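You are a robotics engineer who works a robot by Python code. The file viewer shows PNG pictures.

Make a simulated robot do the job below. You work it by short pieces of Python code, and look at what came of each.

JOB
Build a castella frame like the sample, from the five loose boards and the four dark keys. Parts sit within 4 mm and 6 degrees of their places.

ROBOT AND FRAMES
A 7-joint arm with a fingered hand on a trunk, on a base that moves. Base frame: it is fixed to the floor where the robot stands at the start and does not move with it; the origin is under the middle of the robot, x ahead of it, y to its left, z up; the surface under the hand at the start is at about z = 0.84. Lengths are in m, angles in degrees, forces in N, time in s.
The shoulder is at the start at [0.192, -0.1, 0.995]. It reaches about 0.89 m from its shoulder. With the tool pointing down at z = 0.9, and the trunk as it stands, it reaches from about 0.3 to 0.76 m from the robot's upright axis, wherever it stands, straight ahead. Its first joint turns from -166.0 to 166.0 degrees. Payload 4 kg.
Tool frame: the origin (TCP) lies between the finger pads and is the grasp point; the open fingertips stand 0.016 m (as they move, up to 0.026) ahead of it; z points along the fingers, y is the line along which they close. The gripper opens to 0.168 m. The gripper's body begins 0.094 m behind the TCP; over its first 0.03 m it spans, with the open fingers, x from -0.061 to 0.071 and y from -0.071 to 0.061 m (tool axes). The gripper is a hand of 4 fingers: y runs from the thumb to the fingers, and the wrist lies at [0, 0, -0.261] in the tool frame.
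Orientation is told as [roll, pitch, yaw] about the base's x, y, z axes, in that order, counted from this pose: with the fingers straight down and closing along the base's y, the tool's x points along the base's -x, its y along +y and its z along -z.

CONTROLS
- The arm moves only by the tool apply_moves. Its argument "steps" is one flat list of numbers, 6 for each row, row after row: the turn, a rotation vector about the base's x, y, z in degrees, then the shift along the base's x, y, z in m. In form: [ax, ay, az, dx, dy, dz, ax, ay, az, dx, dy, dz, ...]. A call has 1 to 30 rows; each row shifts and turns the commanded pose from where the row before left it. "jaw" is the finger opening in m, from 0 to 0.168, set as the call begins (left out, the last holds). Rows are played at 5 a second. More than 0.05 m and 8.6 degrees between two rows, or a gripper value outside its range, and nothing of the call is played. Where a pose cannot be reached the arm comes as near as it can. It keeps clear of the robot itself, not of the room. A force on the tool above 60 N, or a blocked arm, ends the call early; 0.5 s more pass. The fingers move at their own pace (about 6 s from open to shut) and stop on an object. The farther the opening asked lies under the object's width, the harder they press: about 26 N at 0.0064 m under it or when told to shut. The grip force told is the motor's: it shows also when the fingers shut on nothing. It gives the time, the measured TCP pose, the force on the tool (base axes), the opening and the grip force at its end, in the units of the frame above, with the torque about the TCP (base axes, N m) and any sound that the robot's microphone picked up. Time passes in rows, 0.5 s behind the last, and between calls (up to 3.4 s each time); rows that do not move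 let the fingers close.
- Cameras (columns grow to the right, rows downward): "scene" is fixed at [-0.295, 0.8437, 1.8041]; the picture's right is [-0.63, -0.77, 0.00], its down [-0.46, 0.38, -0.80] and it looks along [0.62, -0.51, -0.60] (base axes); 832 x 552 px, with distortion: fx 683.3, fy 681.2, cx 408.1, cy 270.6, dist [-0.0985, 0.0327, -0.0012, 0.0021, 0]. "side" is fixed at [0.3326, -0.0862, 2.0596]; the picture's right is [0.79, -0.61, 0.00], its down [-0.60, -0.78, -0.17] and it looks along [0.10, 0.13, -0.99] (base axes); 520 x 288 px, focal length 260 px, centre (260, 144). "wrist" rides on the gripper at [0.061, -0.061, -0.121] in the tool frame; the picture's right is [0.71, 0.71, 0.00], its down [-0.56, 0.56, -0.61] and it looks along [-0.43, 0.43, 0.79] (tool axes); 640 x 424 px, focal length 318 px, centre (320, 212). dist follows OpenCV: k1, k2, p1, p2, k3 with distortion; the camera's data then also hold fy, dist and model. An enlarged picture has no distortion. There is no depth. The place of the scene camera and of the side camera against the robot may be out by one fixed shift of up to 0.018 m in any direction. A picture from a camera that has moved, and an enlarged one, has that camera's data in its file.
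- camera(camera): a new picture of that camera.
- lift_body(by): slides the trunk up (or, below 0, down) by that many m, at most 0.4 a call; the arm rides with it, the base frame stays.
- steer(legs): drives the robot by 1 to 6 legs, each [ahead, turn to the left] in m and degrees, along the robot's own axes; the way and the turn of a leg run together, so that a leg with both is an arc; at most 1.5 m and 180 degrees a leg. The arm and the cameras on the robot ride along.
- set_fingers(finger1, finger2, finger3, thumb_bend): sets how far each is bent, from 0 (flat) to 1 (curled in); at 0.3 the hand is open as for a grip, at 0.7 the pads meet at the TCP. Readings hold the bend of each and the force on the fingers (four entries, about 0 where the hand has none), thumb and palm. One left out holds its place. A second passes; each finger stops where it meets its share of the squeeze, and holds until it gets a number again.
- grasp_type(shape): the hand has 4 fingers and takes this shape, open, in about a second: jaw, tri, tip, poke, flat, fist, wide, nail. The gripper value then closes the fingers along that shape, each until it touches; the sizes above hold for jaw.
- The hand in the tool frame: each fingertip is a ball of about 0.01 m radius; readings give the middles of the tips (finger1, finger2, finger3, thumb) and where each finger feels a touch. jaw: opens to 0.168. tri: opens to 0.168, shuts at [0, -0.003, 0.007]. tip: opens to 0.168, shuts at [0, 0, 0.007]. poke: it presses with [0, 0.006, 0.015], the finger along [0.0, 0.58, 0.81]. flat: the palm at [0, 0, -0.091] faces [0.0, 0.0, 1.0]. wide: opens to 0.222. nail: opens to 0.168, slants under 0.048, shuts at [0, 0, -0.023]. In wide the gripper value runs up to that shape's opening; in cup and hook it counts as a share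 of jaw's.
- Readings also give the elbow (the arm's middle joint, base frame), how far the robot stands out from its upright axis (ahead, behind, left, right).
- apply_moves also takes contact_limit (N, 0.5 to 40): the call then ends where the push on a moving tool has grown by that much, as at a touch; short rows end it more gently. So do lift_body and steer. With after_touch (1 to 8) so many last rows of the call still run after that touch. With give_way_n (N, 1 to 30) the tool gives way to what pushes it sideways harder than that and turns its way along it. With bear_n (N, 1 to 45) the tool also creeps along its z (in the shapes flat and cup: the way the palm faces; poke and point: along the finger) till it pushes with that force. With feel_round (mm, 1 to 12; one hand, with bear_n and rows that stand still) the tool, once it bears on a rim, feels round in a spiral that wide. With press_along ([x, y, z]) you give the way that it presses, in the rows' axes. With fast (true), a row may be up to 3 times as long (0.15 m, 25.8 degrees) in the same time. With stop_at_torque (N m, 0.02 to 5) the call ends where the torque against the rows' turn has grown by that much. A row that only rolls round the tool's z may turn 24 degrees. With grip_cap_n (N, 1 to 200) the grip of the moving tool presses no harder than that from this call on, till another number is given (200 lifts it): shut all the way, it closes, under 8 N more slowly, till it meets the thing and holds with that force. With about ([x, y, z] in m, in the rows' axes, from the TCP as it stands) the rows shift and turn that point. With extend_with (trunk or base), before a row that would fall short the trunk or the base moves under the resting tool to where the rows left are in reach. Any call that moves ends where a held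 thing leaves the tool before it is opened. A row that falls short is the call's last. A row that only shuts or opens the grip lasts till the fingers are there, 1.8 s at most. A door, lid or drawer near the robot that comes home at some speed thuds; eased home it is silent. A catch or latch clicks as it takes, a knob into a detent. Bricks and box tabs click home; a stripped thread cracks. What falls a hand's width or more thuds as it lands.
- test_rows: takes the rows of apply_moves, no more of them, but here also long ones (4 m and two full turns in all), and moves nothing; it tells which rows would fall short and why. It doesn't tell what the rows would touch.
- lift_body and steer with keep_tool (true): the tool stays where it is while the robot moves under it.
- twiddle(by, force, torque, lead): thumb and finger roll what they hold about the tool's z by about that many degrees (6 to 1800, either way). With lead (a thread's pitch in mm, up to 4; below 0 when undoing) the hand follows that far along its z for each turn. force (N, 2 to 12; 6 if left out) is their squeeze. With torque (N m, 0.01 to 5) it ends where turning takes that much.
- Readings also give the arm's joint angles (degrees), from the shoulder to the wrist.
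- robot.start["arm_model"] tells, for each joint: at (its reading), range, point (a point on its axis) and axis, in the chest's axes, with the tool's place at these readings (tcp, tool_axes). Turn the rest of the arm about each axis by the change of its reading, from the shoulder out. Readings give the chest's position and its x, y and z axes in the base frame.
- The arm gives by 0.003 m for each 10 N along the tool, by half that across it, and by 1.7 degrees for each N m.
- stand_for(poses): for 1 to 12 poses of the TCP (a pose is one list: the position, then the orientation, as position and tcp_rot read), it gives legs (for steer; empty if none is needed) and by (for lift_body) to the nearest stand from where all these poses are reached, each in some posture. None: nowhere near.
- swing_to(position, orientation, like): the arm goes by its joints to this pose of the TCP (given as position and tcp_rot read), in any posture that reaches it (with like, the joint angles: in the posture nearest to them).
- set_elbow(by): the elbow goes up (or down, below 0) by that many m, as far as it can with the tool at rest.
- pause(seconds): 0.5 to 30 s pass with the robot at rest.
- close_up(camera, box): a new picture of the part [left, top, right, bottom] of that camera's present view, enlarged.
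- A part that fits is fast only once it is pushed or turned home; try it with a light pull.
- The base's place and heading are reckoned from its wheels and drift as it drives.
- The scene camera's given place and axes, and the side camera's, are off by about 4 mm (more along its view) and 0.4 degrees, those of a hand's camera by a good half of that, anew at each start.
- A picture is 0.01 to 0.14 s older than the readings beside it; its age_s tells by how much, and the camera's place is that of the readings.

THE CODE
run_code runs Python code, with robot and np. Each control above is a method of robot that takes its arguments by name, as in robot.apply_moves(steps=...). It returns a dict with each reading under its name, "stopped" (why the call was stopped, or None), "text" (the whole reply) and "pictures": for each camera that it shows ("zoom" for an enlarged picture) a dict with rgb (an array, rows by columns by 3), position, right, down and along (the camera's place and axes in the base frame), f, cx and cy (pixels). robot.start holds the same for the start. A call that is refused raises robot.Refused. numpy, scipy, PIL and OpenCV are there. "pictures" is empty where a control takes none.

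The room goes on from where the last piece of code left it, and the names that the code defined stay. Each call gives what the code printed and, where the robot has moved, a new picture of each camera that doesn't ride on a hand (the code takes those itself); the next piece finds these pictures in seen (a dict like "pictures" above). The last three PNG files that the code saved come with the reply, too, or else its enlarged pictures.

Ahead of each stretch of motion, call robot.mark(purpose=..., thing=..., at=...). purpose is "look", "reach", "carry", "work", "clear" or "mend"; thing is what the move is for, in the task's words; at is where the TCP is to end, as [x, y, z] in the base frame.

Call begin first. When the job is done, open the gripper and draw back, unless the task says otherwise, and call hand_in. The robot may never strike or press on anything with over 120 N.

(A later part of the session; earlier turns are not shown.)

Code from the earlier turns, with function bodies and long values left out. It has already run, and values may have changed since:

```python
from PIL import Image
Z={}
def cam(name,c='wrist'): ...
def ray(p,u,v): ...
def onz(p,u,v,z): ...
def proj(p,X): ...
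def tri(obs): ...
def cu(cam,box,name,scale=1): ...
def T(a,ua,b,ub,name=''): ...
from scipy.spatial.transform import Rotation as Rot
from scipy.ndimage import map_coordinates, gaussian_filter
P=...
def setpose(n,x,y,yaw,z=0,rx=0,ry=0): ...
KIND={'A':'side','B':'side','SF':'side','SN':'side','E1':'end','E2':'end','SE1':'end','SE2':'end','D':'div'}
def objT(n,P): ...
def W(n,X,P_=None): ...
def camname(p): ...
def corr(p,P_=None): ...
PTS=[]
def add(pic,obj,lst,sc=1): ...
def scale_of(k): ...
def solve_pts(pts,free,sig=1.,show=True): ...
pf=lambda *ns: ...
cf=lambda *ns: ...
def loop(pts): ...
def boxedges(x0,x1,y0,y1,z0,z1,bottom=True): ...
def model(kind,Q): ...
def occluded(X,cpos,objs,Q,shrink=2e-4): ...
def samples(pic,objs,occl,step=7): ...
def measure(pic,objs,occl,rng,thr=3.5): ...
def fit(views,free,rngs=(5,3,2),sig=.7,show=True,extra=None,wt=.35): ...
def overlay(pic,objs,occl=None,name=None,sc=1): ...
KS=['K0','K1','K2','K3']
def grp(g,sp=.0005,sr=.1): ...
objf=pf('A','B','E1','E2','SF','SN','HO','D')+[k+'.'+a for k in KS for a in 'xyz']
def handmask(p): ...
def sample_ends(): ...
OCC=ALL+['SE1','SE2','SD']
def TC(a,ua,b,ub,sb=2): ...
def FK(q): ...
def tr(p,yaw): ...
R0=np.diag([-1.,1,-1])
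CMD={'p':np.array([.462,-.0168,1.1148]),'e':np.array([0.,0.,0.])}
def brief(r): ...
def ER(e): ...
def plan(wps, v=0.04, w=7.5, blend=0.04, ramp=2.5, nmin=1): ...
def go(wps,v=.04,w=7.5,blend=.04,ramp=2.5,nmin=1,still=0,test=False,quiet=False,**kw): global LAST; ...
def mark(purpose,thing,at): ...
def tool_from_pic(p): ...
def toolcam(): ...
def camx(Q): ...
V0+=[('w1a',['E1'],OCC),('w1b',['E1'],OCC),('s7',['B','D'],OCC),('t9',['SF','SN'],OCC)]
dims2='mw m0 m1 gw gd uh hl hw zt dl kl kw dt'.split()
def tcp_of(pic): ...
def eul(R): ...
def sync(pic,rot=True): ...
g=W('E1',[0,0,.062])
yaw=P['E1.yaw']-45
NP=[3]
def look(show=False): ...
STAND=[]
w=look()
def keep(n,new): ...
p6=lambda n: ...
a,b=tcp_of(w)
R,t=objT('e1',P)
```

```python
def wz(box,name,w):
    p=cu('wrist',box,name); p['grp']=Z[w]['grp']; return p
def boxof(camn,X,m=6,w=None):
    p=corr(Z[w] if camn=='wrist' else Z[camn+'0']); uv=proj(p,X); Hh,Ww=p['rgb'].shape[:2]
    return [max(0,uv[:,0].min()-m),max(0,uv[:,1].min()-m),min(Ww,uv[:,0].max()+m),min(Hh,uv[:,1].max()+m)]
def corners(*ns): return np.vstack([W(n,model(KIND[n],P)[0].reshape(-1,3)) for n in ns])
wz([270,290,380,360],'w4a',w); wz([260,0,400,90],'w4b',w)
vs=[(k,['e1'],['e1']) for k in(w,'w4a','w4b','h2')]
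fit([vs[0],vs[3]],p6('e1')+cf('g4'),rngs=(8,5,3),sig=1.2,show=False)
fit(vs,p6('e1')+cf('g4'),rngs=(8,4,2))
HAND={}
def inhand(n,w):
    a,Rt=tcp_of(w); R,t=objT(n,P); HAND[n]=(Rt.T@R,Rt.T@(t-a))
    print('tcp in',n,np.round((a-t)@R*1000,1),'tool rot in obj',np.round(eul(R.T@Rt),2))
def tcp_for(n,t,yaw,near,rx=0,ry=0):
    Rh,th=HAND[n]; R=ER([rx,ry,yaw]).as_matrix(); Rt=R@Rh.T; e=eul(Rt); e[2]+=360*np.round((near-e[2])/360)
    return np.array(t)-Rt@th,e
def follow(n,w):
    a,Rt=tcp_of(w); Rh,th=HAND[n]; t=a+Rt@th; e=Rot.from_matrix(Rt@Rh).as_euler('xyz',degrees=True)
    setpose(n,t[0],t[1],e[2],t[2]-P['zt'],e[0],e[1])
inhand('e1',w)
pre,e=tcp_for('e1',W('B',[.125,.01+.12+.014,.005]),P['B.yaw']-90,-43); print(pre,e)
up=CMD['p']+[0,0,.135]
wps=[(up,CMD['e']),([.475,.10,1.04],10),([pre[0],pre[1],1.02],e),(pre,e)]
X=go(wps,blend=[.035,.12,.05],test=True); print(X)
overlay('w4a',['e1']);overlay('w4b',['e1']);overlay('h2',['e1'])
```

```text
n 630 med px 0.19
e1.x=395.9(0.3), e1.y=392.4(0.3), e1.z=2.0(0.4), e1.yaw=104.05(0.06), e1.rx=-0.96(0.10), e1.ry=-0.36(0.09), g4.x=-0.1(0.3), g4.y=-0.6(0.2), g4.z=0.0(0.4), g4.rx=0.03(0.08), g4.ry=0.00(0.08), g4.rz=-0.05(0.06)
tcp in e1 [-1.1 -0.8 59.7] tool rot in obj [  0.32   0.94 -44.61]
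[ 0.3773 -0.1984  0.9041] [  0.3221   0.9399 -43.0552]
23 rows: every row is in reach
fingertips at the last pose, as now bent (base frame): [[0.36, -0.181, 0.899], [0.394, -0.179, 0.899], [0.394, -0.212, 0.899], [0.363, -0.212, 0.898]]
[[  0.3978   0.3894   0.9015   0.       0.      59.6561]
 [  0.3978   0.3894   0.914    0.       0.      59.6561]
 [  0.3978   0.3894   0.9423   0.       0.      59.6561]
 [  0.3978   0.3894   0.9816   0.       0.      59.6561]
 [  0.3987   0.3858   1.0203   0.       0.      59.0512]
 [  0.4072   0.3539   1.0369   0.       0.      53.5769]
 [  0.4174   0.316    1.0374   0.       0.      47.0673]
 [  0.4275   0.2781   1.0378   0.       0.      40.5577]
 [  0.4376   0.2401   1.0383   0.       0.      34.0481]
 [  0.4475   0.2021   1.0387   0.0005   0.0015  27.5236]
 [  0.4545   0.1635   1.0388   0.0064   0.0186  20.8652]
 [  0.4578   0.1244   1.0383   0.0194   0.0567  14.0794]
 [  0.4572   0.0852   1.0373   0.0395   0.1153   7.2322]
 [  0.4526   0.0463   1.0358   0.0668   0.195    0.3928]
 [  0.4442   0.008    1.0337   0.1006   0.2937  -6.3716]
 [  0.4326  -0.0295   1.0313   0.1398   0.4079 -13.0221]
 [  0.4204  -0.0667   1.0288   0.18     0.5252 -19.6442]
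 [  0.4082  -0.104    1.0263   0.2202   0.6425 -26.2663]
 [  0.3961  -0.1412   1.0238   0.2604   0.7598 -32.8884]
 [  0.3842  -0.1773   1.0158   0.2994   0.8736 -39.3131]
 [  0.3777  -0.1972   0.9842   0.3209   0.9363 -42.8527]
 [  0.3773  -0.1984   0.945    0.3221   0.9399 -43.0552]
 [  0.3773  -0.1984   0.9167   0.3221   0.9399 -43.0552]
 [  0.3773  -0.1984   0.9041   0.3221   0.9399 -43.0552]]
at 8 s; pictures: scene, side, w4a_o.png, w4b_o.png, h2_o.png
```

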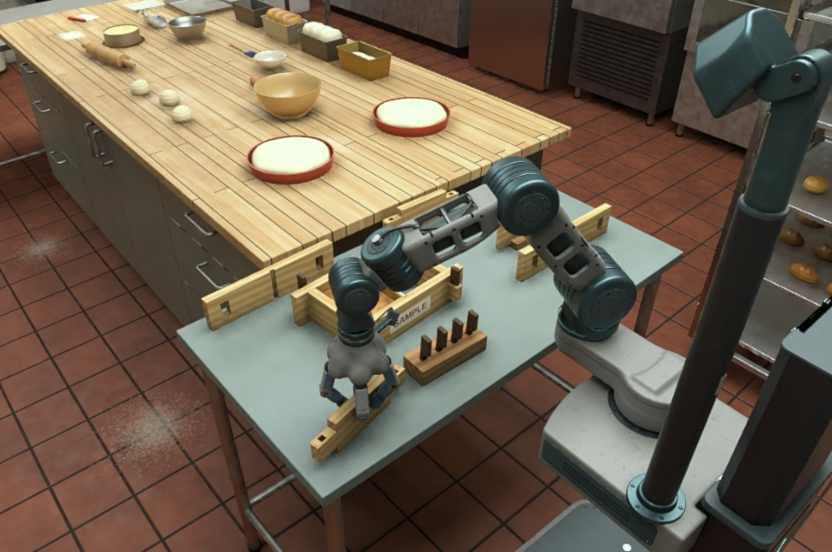

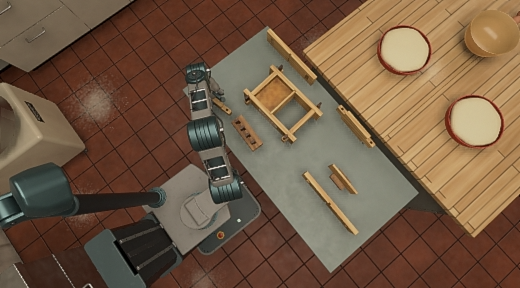

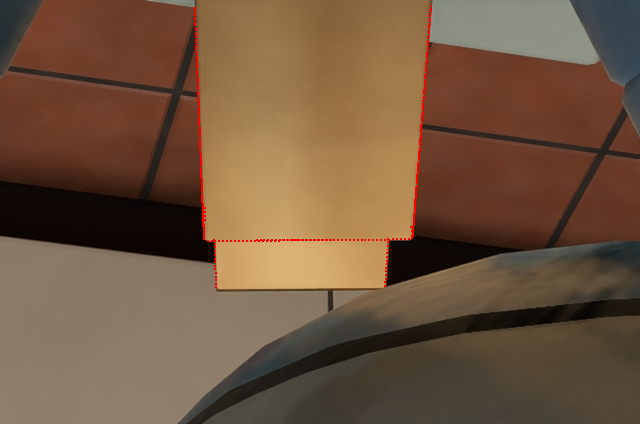

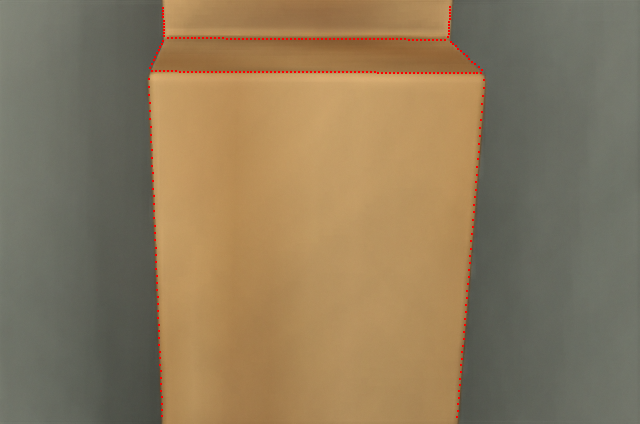

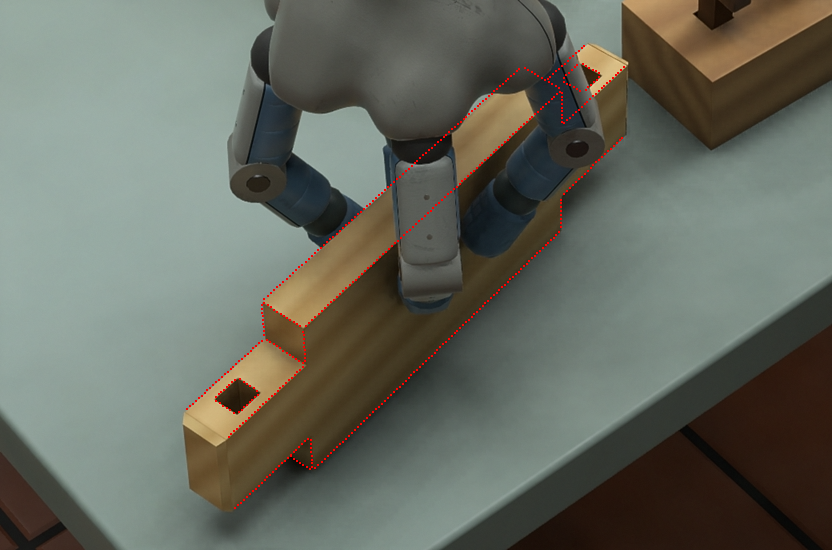

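```python
fin,_=tcp_for('e1',W('B',[.125,.01+.075,.0]),P['B.yaw']-90,-43)
mark('carry','end board',fin)
wps=[(up,CMD['e']),([.475,.06,1.04],4),([pre[0]+.004,pre[1],1.025],e),(pre+[0,0,.045],e)]
r=go(wps,blend=[.035,.12,.05],ramp=3.5)
w=look(); follow('e1',w)
overlay(w,['e1','B','D'],sc=2)
cu('scene',boxof('scene',np.vstack([corners('e1'),W('B',[[.165,0,0],[.06,0,.08]])])),'h3'); overlay('h3',['e1','B'])
```

```text
t 9.5 stop stopped in row 7: the held thing left the tool; the commanded pose is now the measured one pos [0.4182, 0.3001, 1.0351] rot [0.1, -0.3, 45.0] F [-0.2, -0.4, 0.5] T [0.02, -0.03, 0.01] gap 0.0165 grip 0.1
  cmd [0.4182 0.3001 1.0351] [ 0.1 -0.3 45. ] q [5.1, -63.6, 10.3, 93.1, -0.1, 76.2, -76.5] base [-0.0034, -0.0017, 0.5] chest [-0.0, -0.0014, 1.0742]
  tips [[0.0152, -0.0002, 0.0048], [-0.0004, 0.0155, 0.005], [-0.0149, -0.0004, 0.0051], [-0.0001, -0.0154, 0.0057]] ff [0.1, 0.1, 0.1, 0.0, 0.0, 0.0]
   {"joints allow a turn about the tool's z of": [260.0, -90.0], 'heard': 'thud, thud', 'stopped in row 7': 'the held thing left the tool; the commanded pose is now the measured one'}
w5 tcp [0.4178 0.301  1.0345] [ 0.2  -0.35 44.99] minus cmd [-0.4  0.9 -0.6]
at 10 s; pictures: scene, side, w5_o.png, h3.png, h3_o.png
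```

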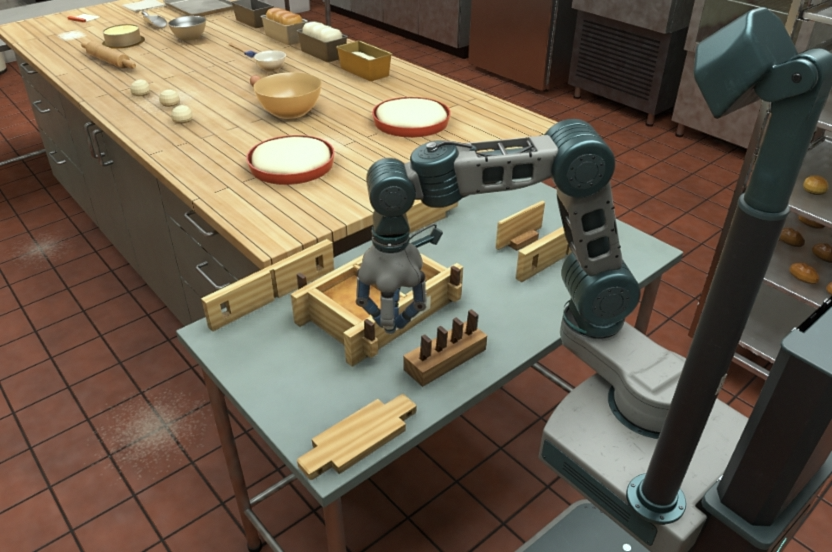

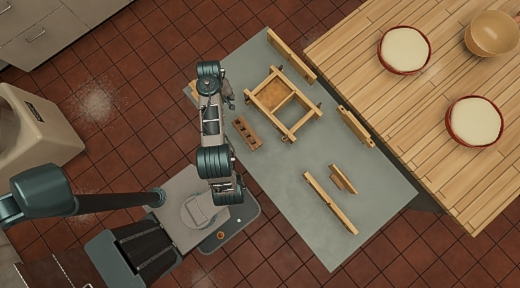

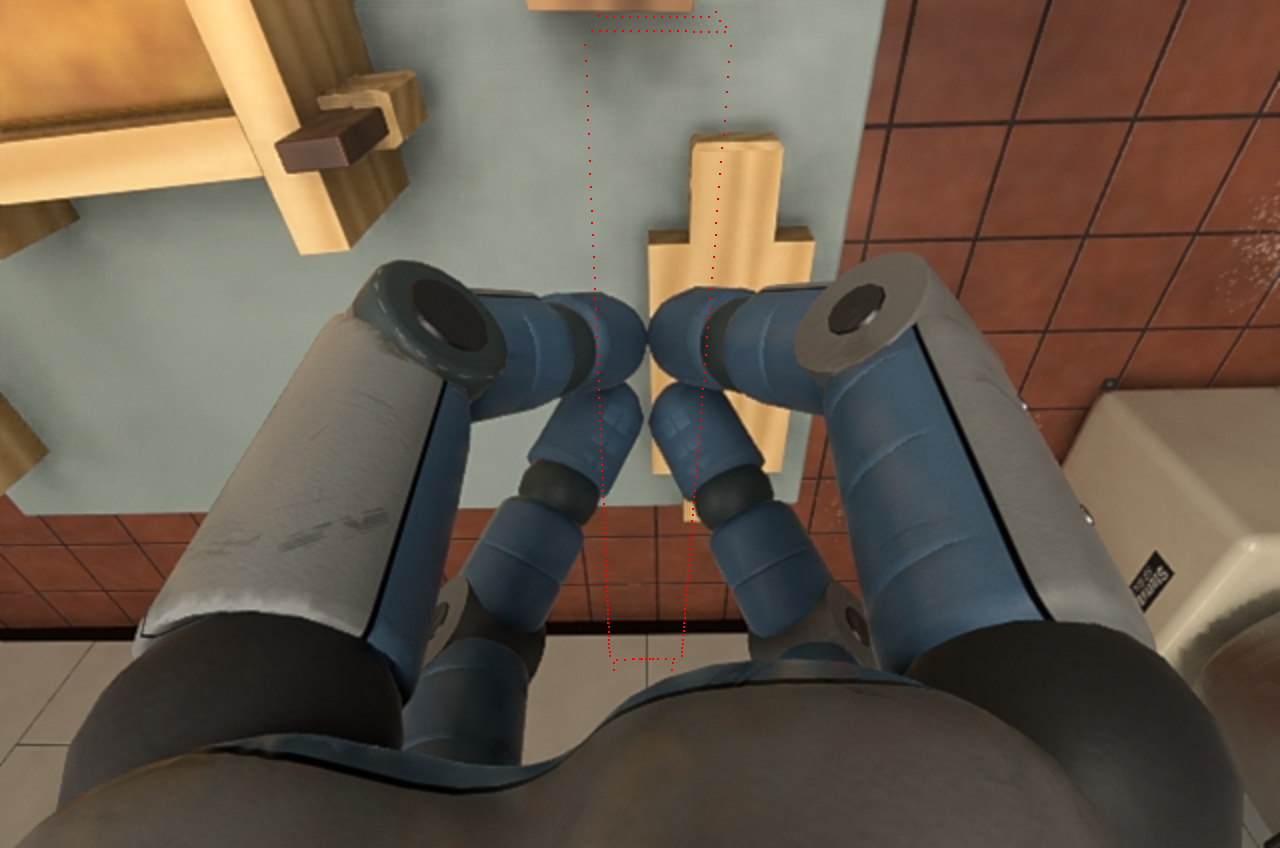

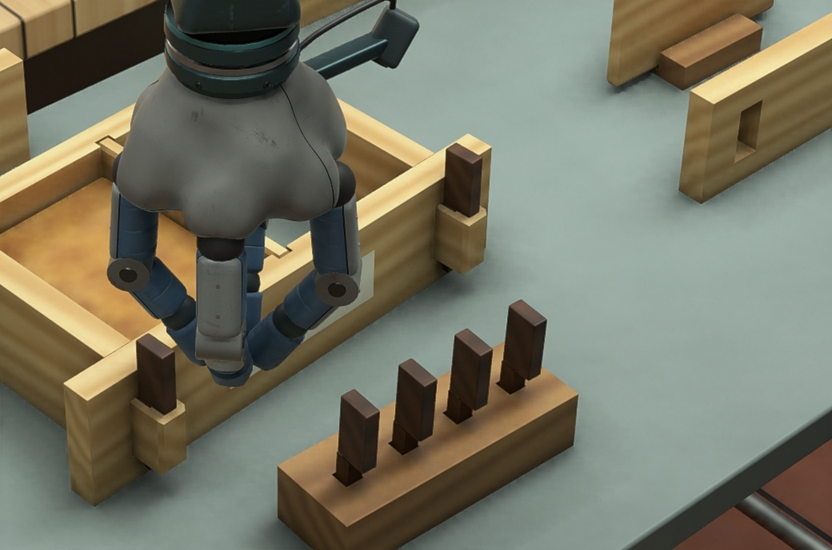

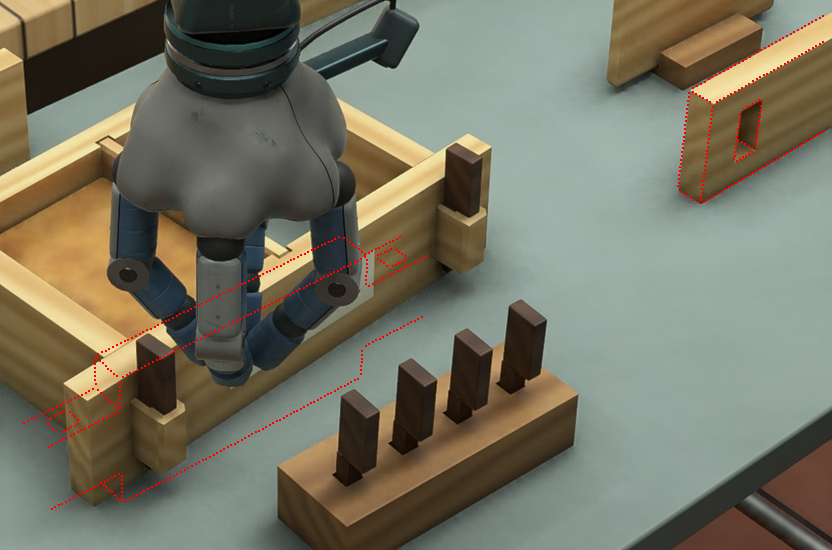

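```python
setpose('e1',.405,.39,90,.01,-90,0)
print(W('e1',[[0,0,0],[0,0,.08],[0,.01,0]]))
n0_=len(PTS)
add('w5','e1',[('-b,-te/2,0',(649,245)),('-b,-te/2,H',(814,240)),('b,-te/2,0',(653,473)),('b,-te/2,H',(781,470))],2)
solve_pts(PTS[n0_:],pf('e1'))
cu('scene',boxof('scene',corners('e1'),10),'h4'); wz([290,55,450,165],'w5a','w5')
fit([('h4',['e1'],['e1']),('w5a',['e1'],['e1'])],pf('e1')+cf('g5'),rngs=(8,4,2),sig=1.2)
print(W('e1',[[-.075,0,0],[.075,0,0],[-.075,0,.08],[.075,0,.08]]))
print('table edge',[onz(corr(Z['w5']),u/2,v/2,P['zt']) for u,v in[(884,2),(845,240),(799,501),(400,510)]])
overlay('h3',['HO','SN']+KS,OCC)
im=Image.new('RGB',(832,1100)); im.paste(Image.fromarray(Z['s4']['rgb']),(0,0)); im.paste(Image.fromarray(Z['h4']['rgb']),(0,550)); im.save('cmp.png')
def face(pic,n,v,s=3000):
    uu,zz=np.meshgrid(np.arange(-.12,.12,1/s),np.arange(.08,0,-1/s))
    uv=proj(corr(Z[pic]),W(n,np.stack([uu.ravel(),0*uu.ravel()+v,zz.ravel()],1)))-.5
    a=np.stack([map_coordinates(Z[pic]['rgb'][...,c].astype(float),[uv[:,1],uv[:,0]],order=1) for c in range(3)],1).reshape(*uu.shape,3)
    m=a[20:-20,150:-150].reshape(-1,3); return np.clip((a-m.mean(0))/m.std(0)*40+128,0,255).astype(np.uint8)
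Image.fromarray(np.vstack([face('s4','E1',.01),face('h4','e1',-.01),face('s5','E2',.01)])).save('tex.png')
```

```text
[[0.405  0.39   0.8495]
 [0.325  0.39   0.8495]
 [0.405  0.39   0.8395]]
rms 0.23617550617215857 max 0.38722541080937845
{'e1.x': 0.4135, 'e1.y': 0.4121, 'e1.yaw': 91.6319}
n 482 med px 0.21
e1.x=414.2(0.1), e1.y=412.7(0.2), e1.yaw=91.48(0.07), g5.x=0.3(0.4), g5.y=0.1(0.4), g5.z=-0.3(0.4), g5.rx=-0.01(0.07), g5.ry=-0.07(0.07), g5.rz=-0.01(0.08)
[[0.4162 0.3377 0.8495]
 [0.4123 0.4877 0.8495]
 [0.3362 0.3356 0.8495]
 [0.3323 0.4856 0.8495]]
table edge [array([0.3194, 0.2409, 0.8395]), array([0.3153, 0.3428, 0.8395]), array([0.3099, 0.5312, 0.8395]), array([0.5907, 0.5413, 0.8395])]
at 10 s; pictures: h3_o.png, cmp.png, tex.png
```

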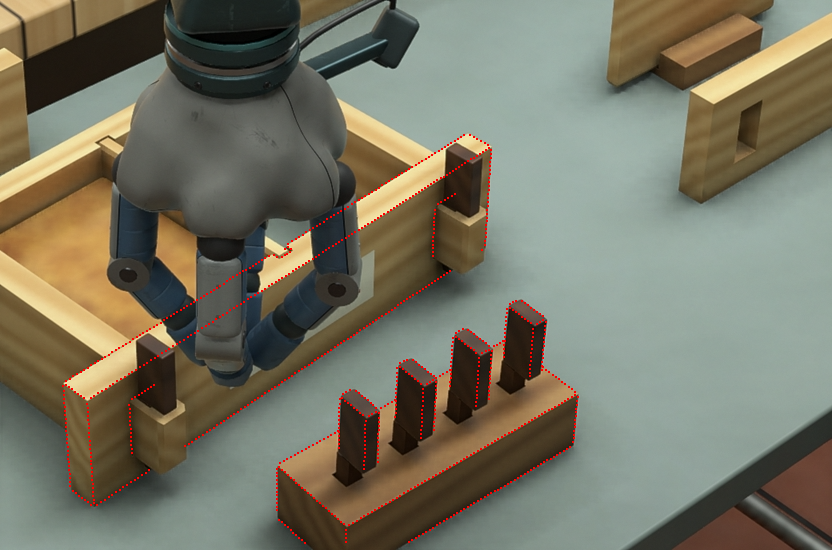

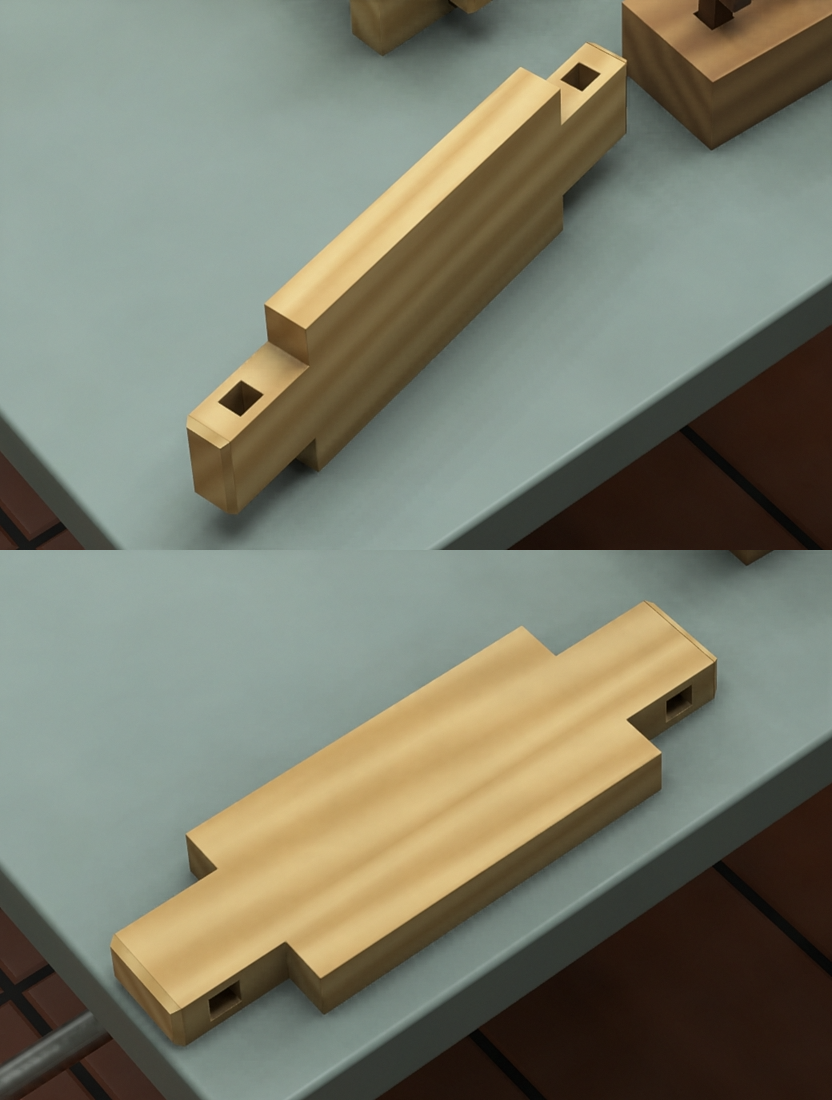

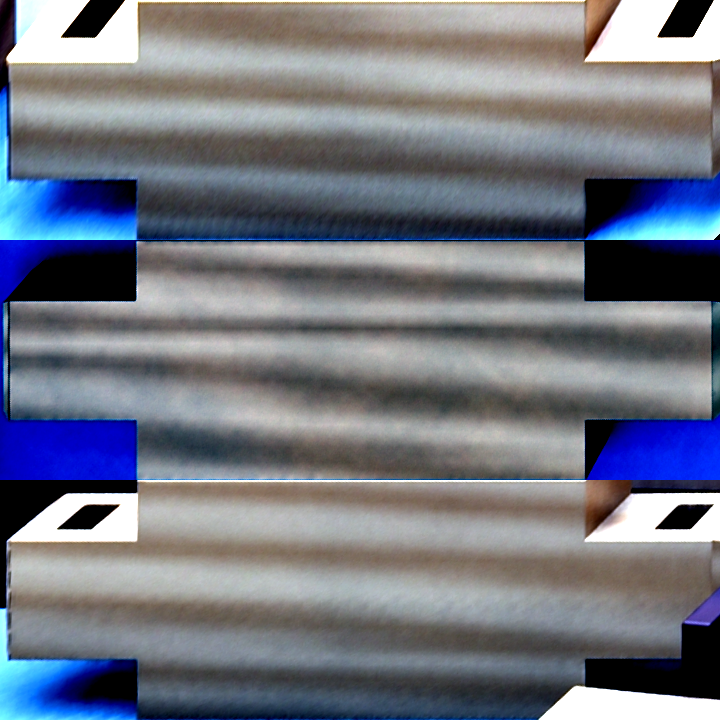

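```python
yb=P['e1.yaw']-90
piv=W('e1',[0,.01,0]); ax=ER([0,0,yb]).apply([0,1,0])
tipc=W('e1',[0,.01-.0125,.072])
def up_pose(a0,th,a1=None,lift=0):
    a=a0-th if a1 is None else a0+(a1-a0)*th/90
    e=np.array([0,-a,yb]); zt_=ER(e).apply([0,0,-1])
    c=piv+Rot.from_rotvec(ax*th,degrees=True).apply(tipc-piv)+[0,0,lift]
    return c-.007*zt_,e
def trows(poses):
    cur=(CMD['p'],CMD['e']);st=[]
    for p,e in poses:
        e=e if np.ndim(e) else [0,0,e]
        st+=list((ER(e)*ER(cur[1]).inv()).as_rotvec(degrees=True))+list(np.array(p)-cur[0]); cur=(np.array(p),e)
    return robot.test_rows(steps=[float(x) for x in st])['text'].split('\nfingertips')[0]
print(piv,tipc,up_pose(50,0),up_pose(50,90))
for a0 in(40,50,60,70,80):
    print(a0,trows([up_pose(a0,0,lift=.04)]+[up_pose(a0,th) for th in range(0,91,10)])[:700])
```

```text
[0.4142 0.4127 0.8395] [0.3423 0.4108 0.852 ] (array([0.3369, 0.4107, 0.8565]), array([  0.    , -50.    ,   1.4845])) (array([0.4312, 0.4131, 0.9168]), array([ 0.    , 40.    ,  1.4845]))
40 would fall short: row 9, 10, 11 (row 9: the arm can't take that pose from this posture; short by 0.005 m and 4.0 degrees; no clear posture reaches the last pose from here; it does with the base 0.2 m ahead and 0.0 to the left; it does with the tool turned by [14.0, -21.0, -16.0] degrees about the base axes; with extend_with the robot looks for a place from which the rows are in reach)
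50 would fall short: row 10, 11 (row 10: the arm can't take that pose from this posture; short by 0.008 m and 6.0 degrees; no clear posture reaches the last pose from here; it does with the base 0.2 m ahead and 0.0 to the left; it does with the tool turned by [8.0, -10.0, -7.0] degrees about the base axes; with extend_with the robot looks for a place from which the rows are in reach)
60 would fall short: row 11 (row 11: the arm can't take that pose from this posture; short by 0.01 m and 7.0 degrees; another posture of the arm reaches the last pose; with extend_with the robot looks for a place from which the rows are in reach)
70 every row is in reach
80 every row is in reach
at 10 s; pictures: scene, side
```

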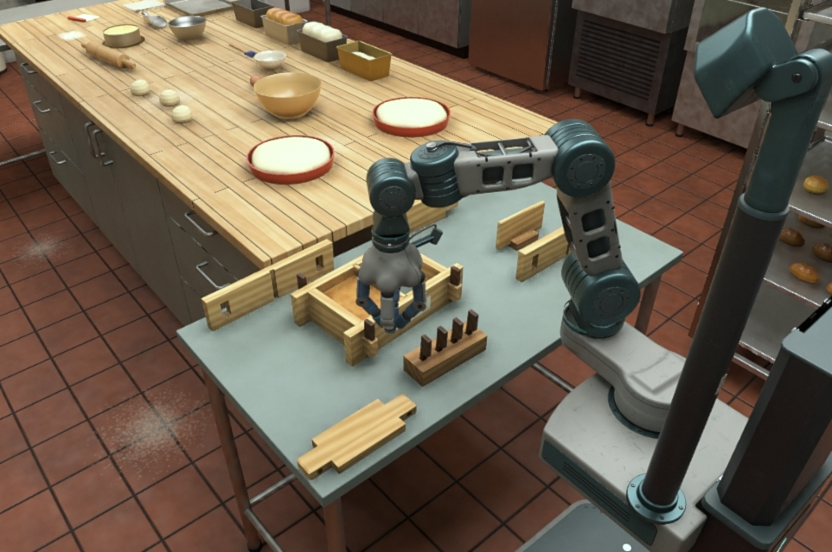

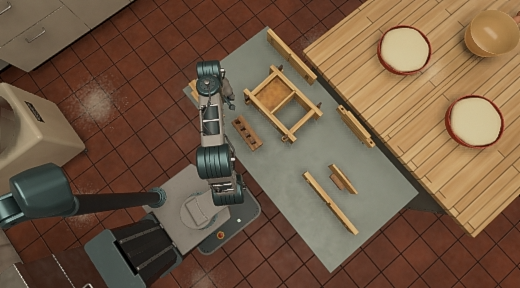

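```python
A0=70
gp,ge=up_pose(A0,0)
mark('mend','end board',gp)
r=robot.grasp_type(shape='tip'); brief(r)
wps=[(gp+[-.04,-.005,.07],[0,-58,yb+4]),(gp+[-.028,0,.012],ge)]
X=go(wps,test=True,ramp=3)
for x in X: print(x, x[:3]+ER(x[3:]).as_matrix()@R0@np.array(r['fingertips'][0]))
```

```text
t 10.8 stop None pos [0.4201, 0.3021, 1.0354] rot [0.1, -0.2, 45.1] F [0.0, 0.1, -0.8] T [0.02, 0.01, -0.02] gap 0.1665 grip 0.0
  cmd [0.4182 0.3001 1.0351] [ 0.1 -0.3 45. ] q [5.0, -63.5, 10.3, 93.0, -0.1, 76.3, -76.5] base [-0.0034, -0.0017, 0.5] chest [0.0004, -0.0002, 1.0745]
  tips [[0.1149, 0.0012, -0.0052], [0.0003, 0.0881, 0.0083], [-0.1151, -0.0004, -0.0057], [-0.0006, -0.0903, 0.0074]] ff [0.1, 0.1, 0.0, 0.0, 0.0, 0.0]
14 rows: every row is in reach
fingertips at the last pose, as now bent (base frame): [[0.265, 0.41, 0.76], [0.314, 0.501, 0.863], [0.343, 0.413, 0.976], [0.319, 0.321, 0.863]]
[ 0.4182  0.3001  1.0351  0.1    -0.3    45.    ] [0.3361 0.2197 1.0397]
[ 0.4147  0.3031  1.0319  0.0971 -1.9642 43.8603] [0.3309 0.2243 1.0332]
[ 0.407   0.3097  1.025   0.0909 -5.5636 41.3953] [0.3201 0.2347 1.019 ]
[  0.3953   0.3199   1.0144   0.0813 -11.0981  37.605 ] [0.3044 0.2514 0.9974]
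[  0.3829   0.3305   1.0032   0.0712 -16.9035  33.6292] [0.2895 0.2697 0.9748]
[  0.3706   0.3411   0.9921   0.0612 -22.709   29.6533] [0.2762 0.2887 0.9525]
[  0.3583   0.3517   0.981    0.0511 -28.5144  25.6775] [0.2645 0.308  0.9307]
[  0.346    0.3623   0.9698   0.041  -34.3198  21.7017] [0.2546 0.3273 0.9093]
[  0.3336   0.373    0.9587   0.031  -40.1253  17.7259] [0.2464 0.3463 0.8886]
[  0.3213   0.3836   0.9475   0.0209 -45.9307  13.7501] [0.2398 0.3649 0.8686]
[  0.3101   0.3938   0.9351   0.0114 -51.7991   9.8685] [0.2358 0.3821 0.8481]
[  0.3022   0.4026   0.9189   0.0037 -57.8519   6.2832] [0.2369 0.3966 0.8244]
[  0.3017   0.4081   0.8956   0.     -63.9481   3.503 ] [0.2465 0.406  0.7947]
[  0.3058   0.4099   0.8756   0.     -68.0864   2.1223] [0.2581 0.4093 0.771 ]
[  0.3077   0.4107   0.8664   0.     -70.       1.4845] [0.2635 0.4107 0.7602]
at 11 s; pictures: scene, side
```

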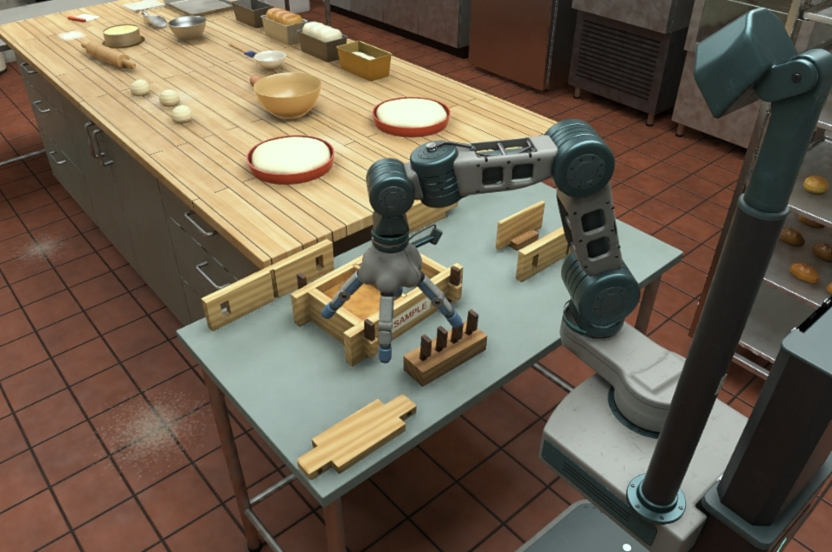

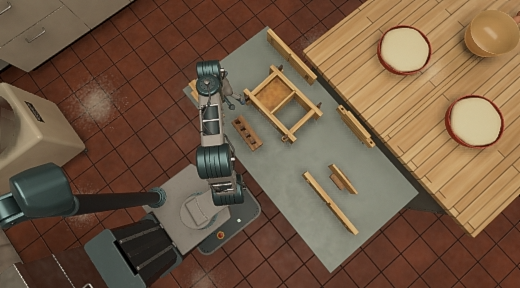

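```python
r=go(wps,ramp=3.5)
w=look(); overlay(w,['e1'],sc=2)
cu('scene',[280,370,450,500],'h5'); overlay('h5',['e1'])
```

```text
t 14.2 stop None pos [0.3062, 0.4132, 0.8659] rot [-0.2, -70.3, 1.9] F [0.5, -0.9, -0.4] T [0.0, -0.03, -0.03] gap 0.1665 grip 0.0
  cmd [0.3077 0.4107 0.8664] [  0.     -70.       1.4845] q [-35.1, -90.6, 60.3, 107.4, 74.4, 36.0, -1.2] base [-0.0034, -0.0017, 0.5] chest [0.0005, -0.0003, 1.0746]
  tips [[0.1229, -0.0002, -0.0128], [-0.0003, 0.0939, 0.0066], [-0.1242, 0.0003, -0.0133], [0.0004, -0.0929, 0.0059]] ff [0.1, 0.0, 0.1, 0.0, 0.1, 0.1]
   {"joints allow a turn about the tool's z of": [190.0, -180.0]}
w6 tcp [0.3061 0.4132 0.8655] [ -0.19 -70.24   1.87] minus cmd [-1.6  2.6 -0.9]
at 14 s; pictures: scene, side, w6_o.png, h5.png, h5_o.png
```

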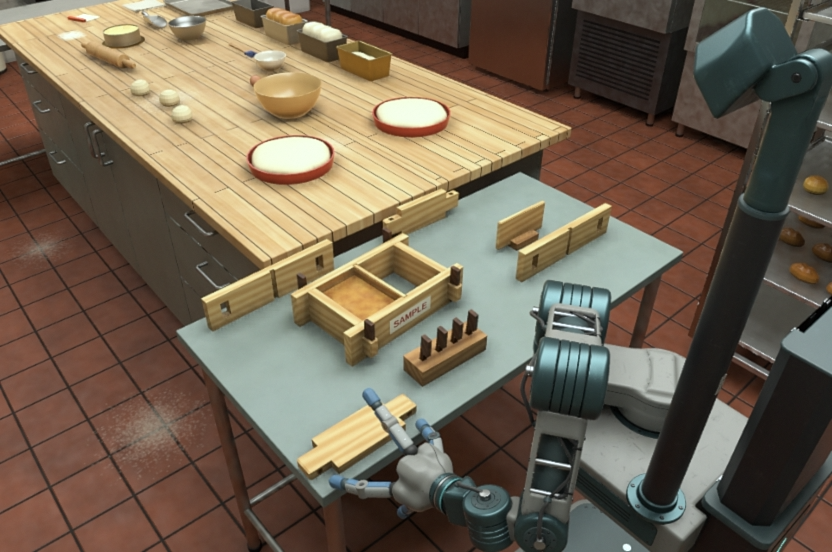

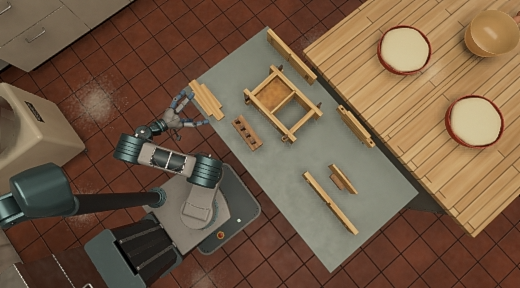

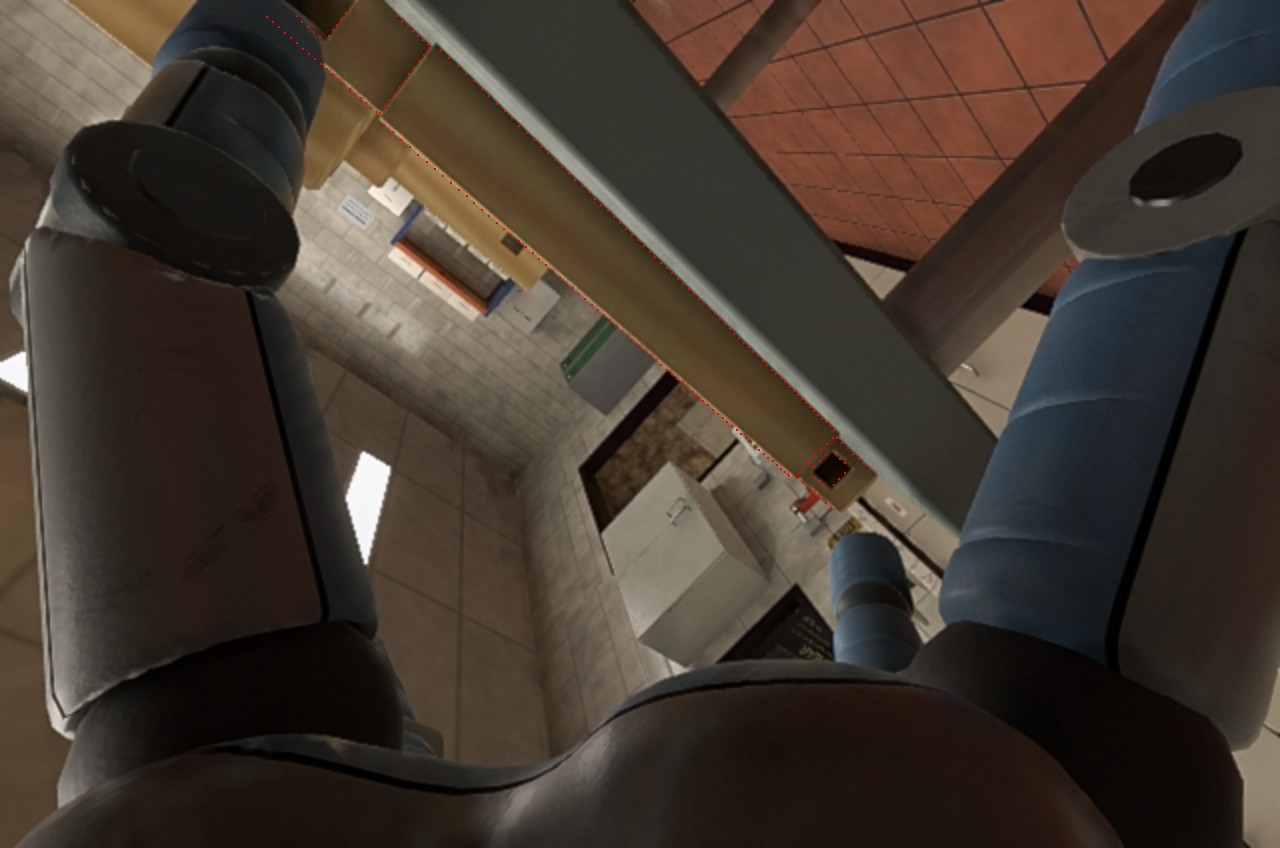

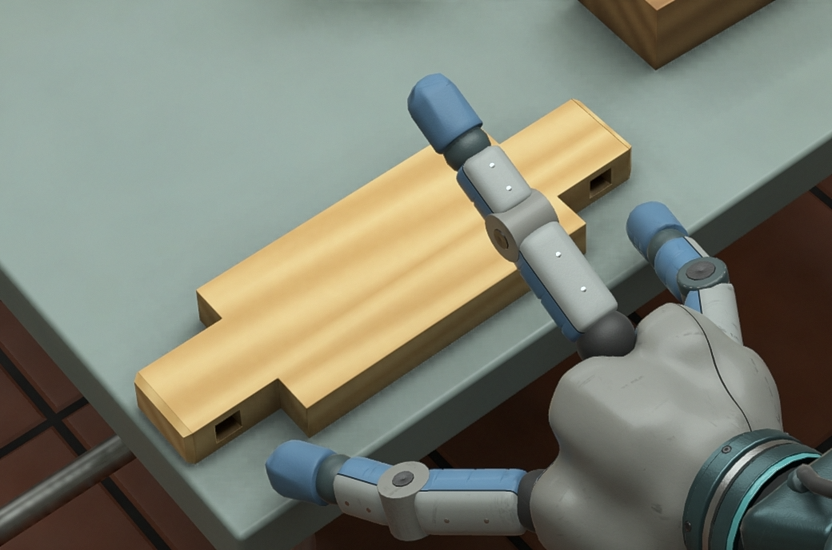

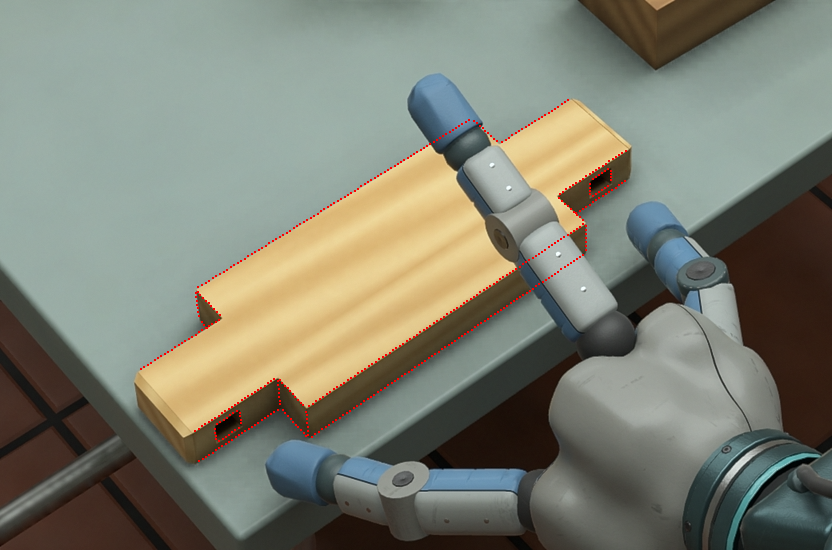

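```python
keep('e1','F1')
wz([160,0,300,95],'w6a','w6'); wz([340,180,460,262],'w6b','w6'); wz([0,0,230,135],'w5b','w5')
O2=[o for o in OCC if o!='E1']+['F1']
V0+=[('h4',['F1'],['F1']),('w5a',['F1'],['F1']),('w6a',['F1'],['F1']),('w6b',['F1'],['F1']),('w5b',['SN'],O2),('w2',['E1'],['E1']),('w3',['E1'],['E1'])]
fit([v for v in V0 if v[0] in('w6a','w6b')],cf('g6'),rngs=(9,5,3),sig=1.5)
fit([v for v in V0 if v[0] in('w5a','w5b')],cf('g5'),rngs=(6,3),sig=1.5)
fit([v for v in V0 if v[0] in('w2',)],cf('g2'),rngs=(4,3),sig=1.5)
GS=['g0','g1','g2','g3','g5','g6']
fit(V0,dims2+objf+pf('F1')+cf('scene','side','wrist',*GS),extra=camx,rngs=(3,2),sig=1.0); sample_ends()
a,b=tcp_of('w6'); print(a,eul(b))
keep('F1','e1'); yb=P['e1.yaw']-90; piv=W('e1',[0,.01,0]); ax=ER([0,0,yb]).apply([0,1,0]); tipc=W('e1',[0,.01-.0122,.0722])
gp,ge=up_pose(A0,0); print(gp,ge)
overlay('w6a',['F1']); overlay('w6b',['F1'])
```

```text
n 366 med px 0.42
g6.x=0.8(0.2), g6.y=-0.0(0.2), g6.z=0.3(0.2), g6.rx=0.06(0.03), g6.ry=-0.04(0.08), g6.rz=-0.04(0.07)
n 228 med px 0.35
g5.x=0.1(0.3), g5.y=0.0(0.3), g5.z=0.0(0.3), g5.rx=-0.02(0.06), g5.ry=-0.11(0.05), g5.rz=-0.01(0.06)
n 117 med px 0.26
g2.x=-0.3(0.2), g2.y=-0.4(0.3), g2.z=-0.2(0.5), g2.rx=-0.04(0.09), g2.ry=0.02(0.09), g2.rz=0.02(0.09)
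n 6612 med px 0.16
mw=21.1(0.2), m0=19.3(0.2), m1=60.8(0.2), gw=11.3(0.3), gd=6.2(0.4), uh=100.4(0.1), hl=12.4(0.2), hw=11.1(0.1), zt=838.9(0.8), dl=80.1(0.6), kl=21.4(0.2), kw=9.3(0.1), dt=10.2(0.4), A.x=826.3(0.5), A.y=324.3(1.2), A.yaw=93.47(0.09), B.x=525.6(0.9), B.y=-318.4(0.9), B.yaw=91.53(0.09), E1.x=396.4(0.3), E1.y=391.0(0.8), E1.yaw=104.52(0.09), E2.x=846.2(0.7), E2.y=-130.0(1.3), E2.yaw=89.98(0.12), SF.x=728.0(0.5), SF.y=169.9(1.1), SF.yaw=95.82(0.11), SN.x=558.8(0.4), SN.y=152.3(0.9), SN.yaw=-84.17(0.10), HO.x=430.3(0.3), HO.y=156.3(0.8), HO.yaw=89.34(0.11), D.x=645.3(0.9), D.y=-285.4(1.2), D.yaw=90.37(0.23), K0.x=421.9(0.4), K0.y=216.4(0.8), K0.z=99.5(0.4), K1.x=421.3(0.4), K1.y=176.5(0.8), K1.z=99.6(0.3), K2.x=420.9(0.4), K2.y=136.5(0.8), K2.z=99.8(0.3), K3.x=420.3(0.4), K3.y=96.5(0.8), K3.z=99.7(0.4), F1.x=414.4(0.4), F1.y=413.0(0.8), F1.yaw=91.45(0.09), scene.x=-4.7(1.1), scene.y=6.5(1.1), scene.z=4.6(1.2), scene.rx=0.19(0.04), scene.ry=-0.09(0.07), scene.rz=-0.24(0.05), side.x=-5.8(2.3), side.y=2.4(2.7), side.z=3.4(1.5), side.rx=-0.04(0.12), side.ry=-0.21(0.12), side.rz=0.12(0.09), wrist.x=-0.7(0.3), wrist.y=0.0(0.9), wrist.z=1.9(0.4), wrist.rx=0.01(0.08), wrist.ry=-0.17(0.09), wrist.rz=-0.04(0.06), g0.x=-0.1(0.5), g0.y=-0.0(0.4), g0.z=-0.1(0.4), g0.rx=-0.02(0.07), g0.ry=0.04(0.08), g0.rz=0.06(0.07), g1.x=0.1(0.3), g1.y=0.0(0.4), g1.z=0.5(0.4), g1.rx=0.04(0.08), g1.ry=-0.00(0.09), g1.rz=-0.07(0.07), g2.x=-0.1(0.3), g2.y=-0.3(0.3), g2.z=-0.1(0.5), g2.rx=-0.04(0.09), g2.ry=0.01(0.10), g2.rz=0.02(0.08), g3.x=-0.1(0.3), g3.y=0.3(0.3), g3.z=-0.1(0.5), g3.rx=0.01(0.09), g3.ry=0.00(0.10), g3.rz=-0.01(0.09), g5.x=0.2(0.4), g5.y=0.0(0.4), g5.z=-0.1(0.4), g5.rx=-0.01(0.06), g5.ry=-0.07(0.06), g5.rz=-0.02(0.06), g6.x=0.1(0.4), g6.y=-0.1(0.3), g6.z=-0.1(0.4), g6.rx=0.04(0.06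), g6.ry=-0.01(0.08), g6.rz=0.01(0.08)
[0.3062 0.4132 0.8655] [ -0.083  -70.251    1.7752]
[0.3357 0.411  0.8535] [  0.     -70.       1.4509]
at 14 s; pictures: w5b.png, w6a_o.png, w6b_o.png
```

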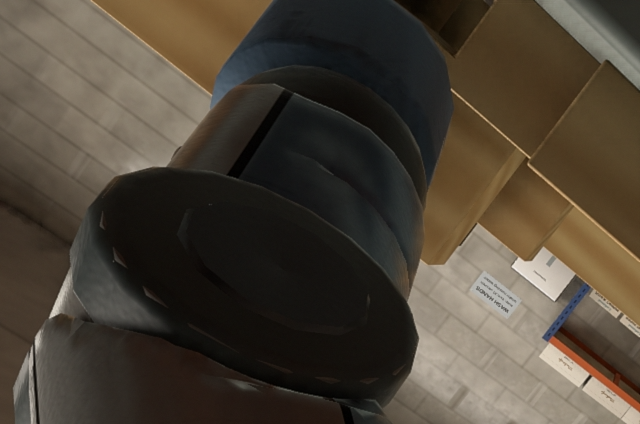

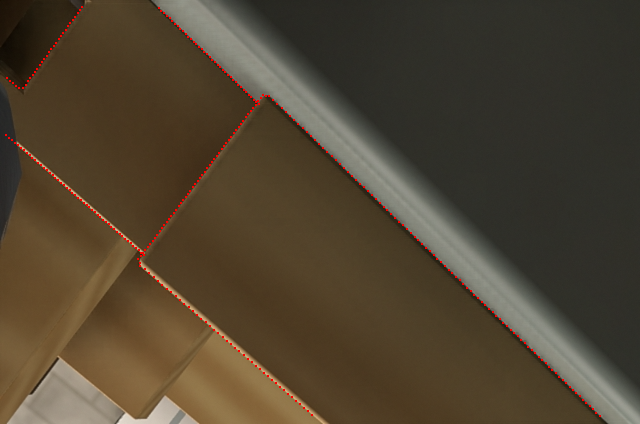

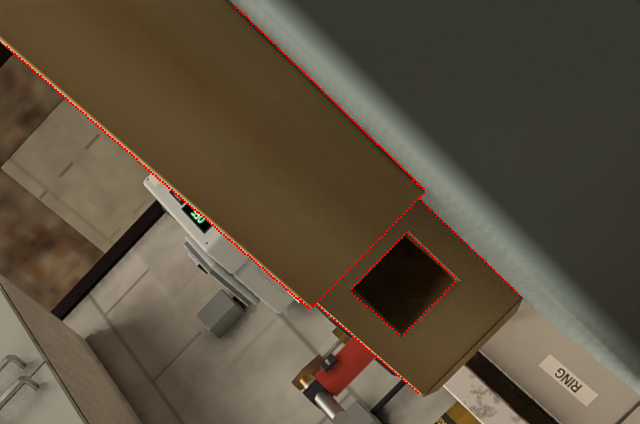

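```python
r=go([(gp+[0.0,-.0015,.0005],ge)],v=.01,ramp=2,jaw=.163)
w=look(); a,b=tcp_of(w); R,t=objT('e1',P)
for i in(1,3): print('tip in board',np.round((a+b@np.array(r['fingertips'][i])-t)@R*1000,1))
cu('scene',[280,370,450,500],'h6'); overlay('h6',['e1'])
```

```text
t 15.5 stop None pos [0.3368, 0.4107, 0.8531] rot [-0.6, -70.3, 2.1] F [0.3, -0.4, 0.2] T [-0.02, -0.02, -0.01] gap 0.1614 grip 0.0
  cmd [0.3357 0.4095 0.854 ] [  0.     -70.       1.4509] q [-32.4, -89.1, 62.3, 107.6, 72.9, 31.4, -0.1] base [-0.0034, -0.0017, 0.5] chest [0.0004, 0.0, 1.0745]
  tips [[0.1229, -0.0002, -0.0128], [0.0, 0.0911, 0.0076], [-0.1237, 0.0005, -0.0121], [0.0001, -0.0911, 0.0058]] ff [0.1, 0.0, 0.0, 0.0, 0.1, 0.0]
   {"joints allow a turn about the tool's z of": [190.0, -180.0]}
w7 tcp [0.336  0.4109 0.8537] [ -0.46 -70.21   2.09] minus cmd [ 0.3  1.4 -0.2]
tip in board [91.  -2.1 71.6]
tip in board [-91.2  -3.1  72.7]
at 16 s; pictures: scene, side, h6.png, h6_o.png
```

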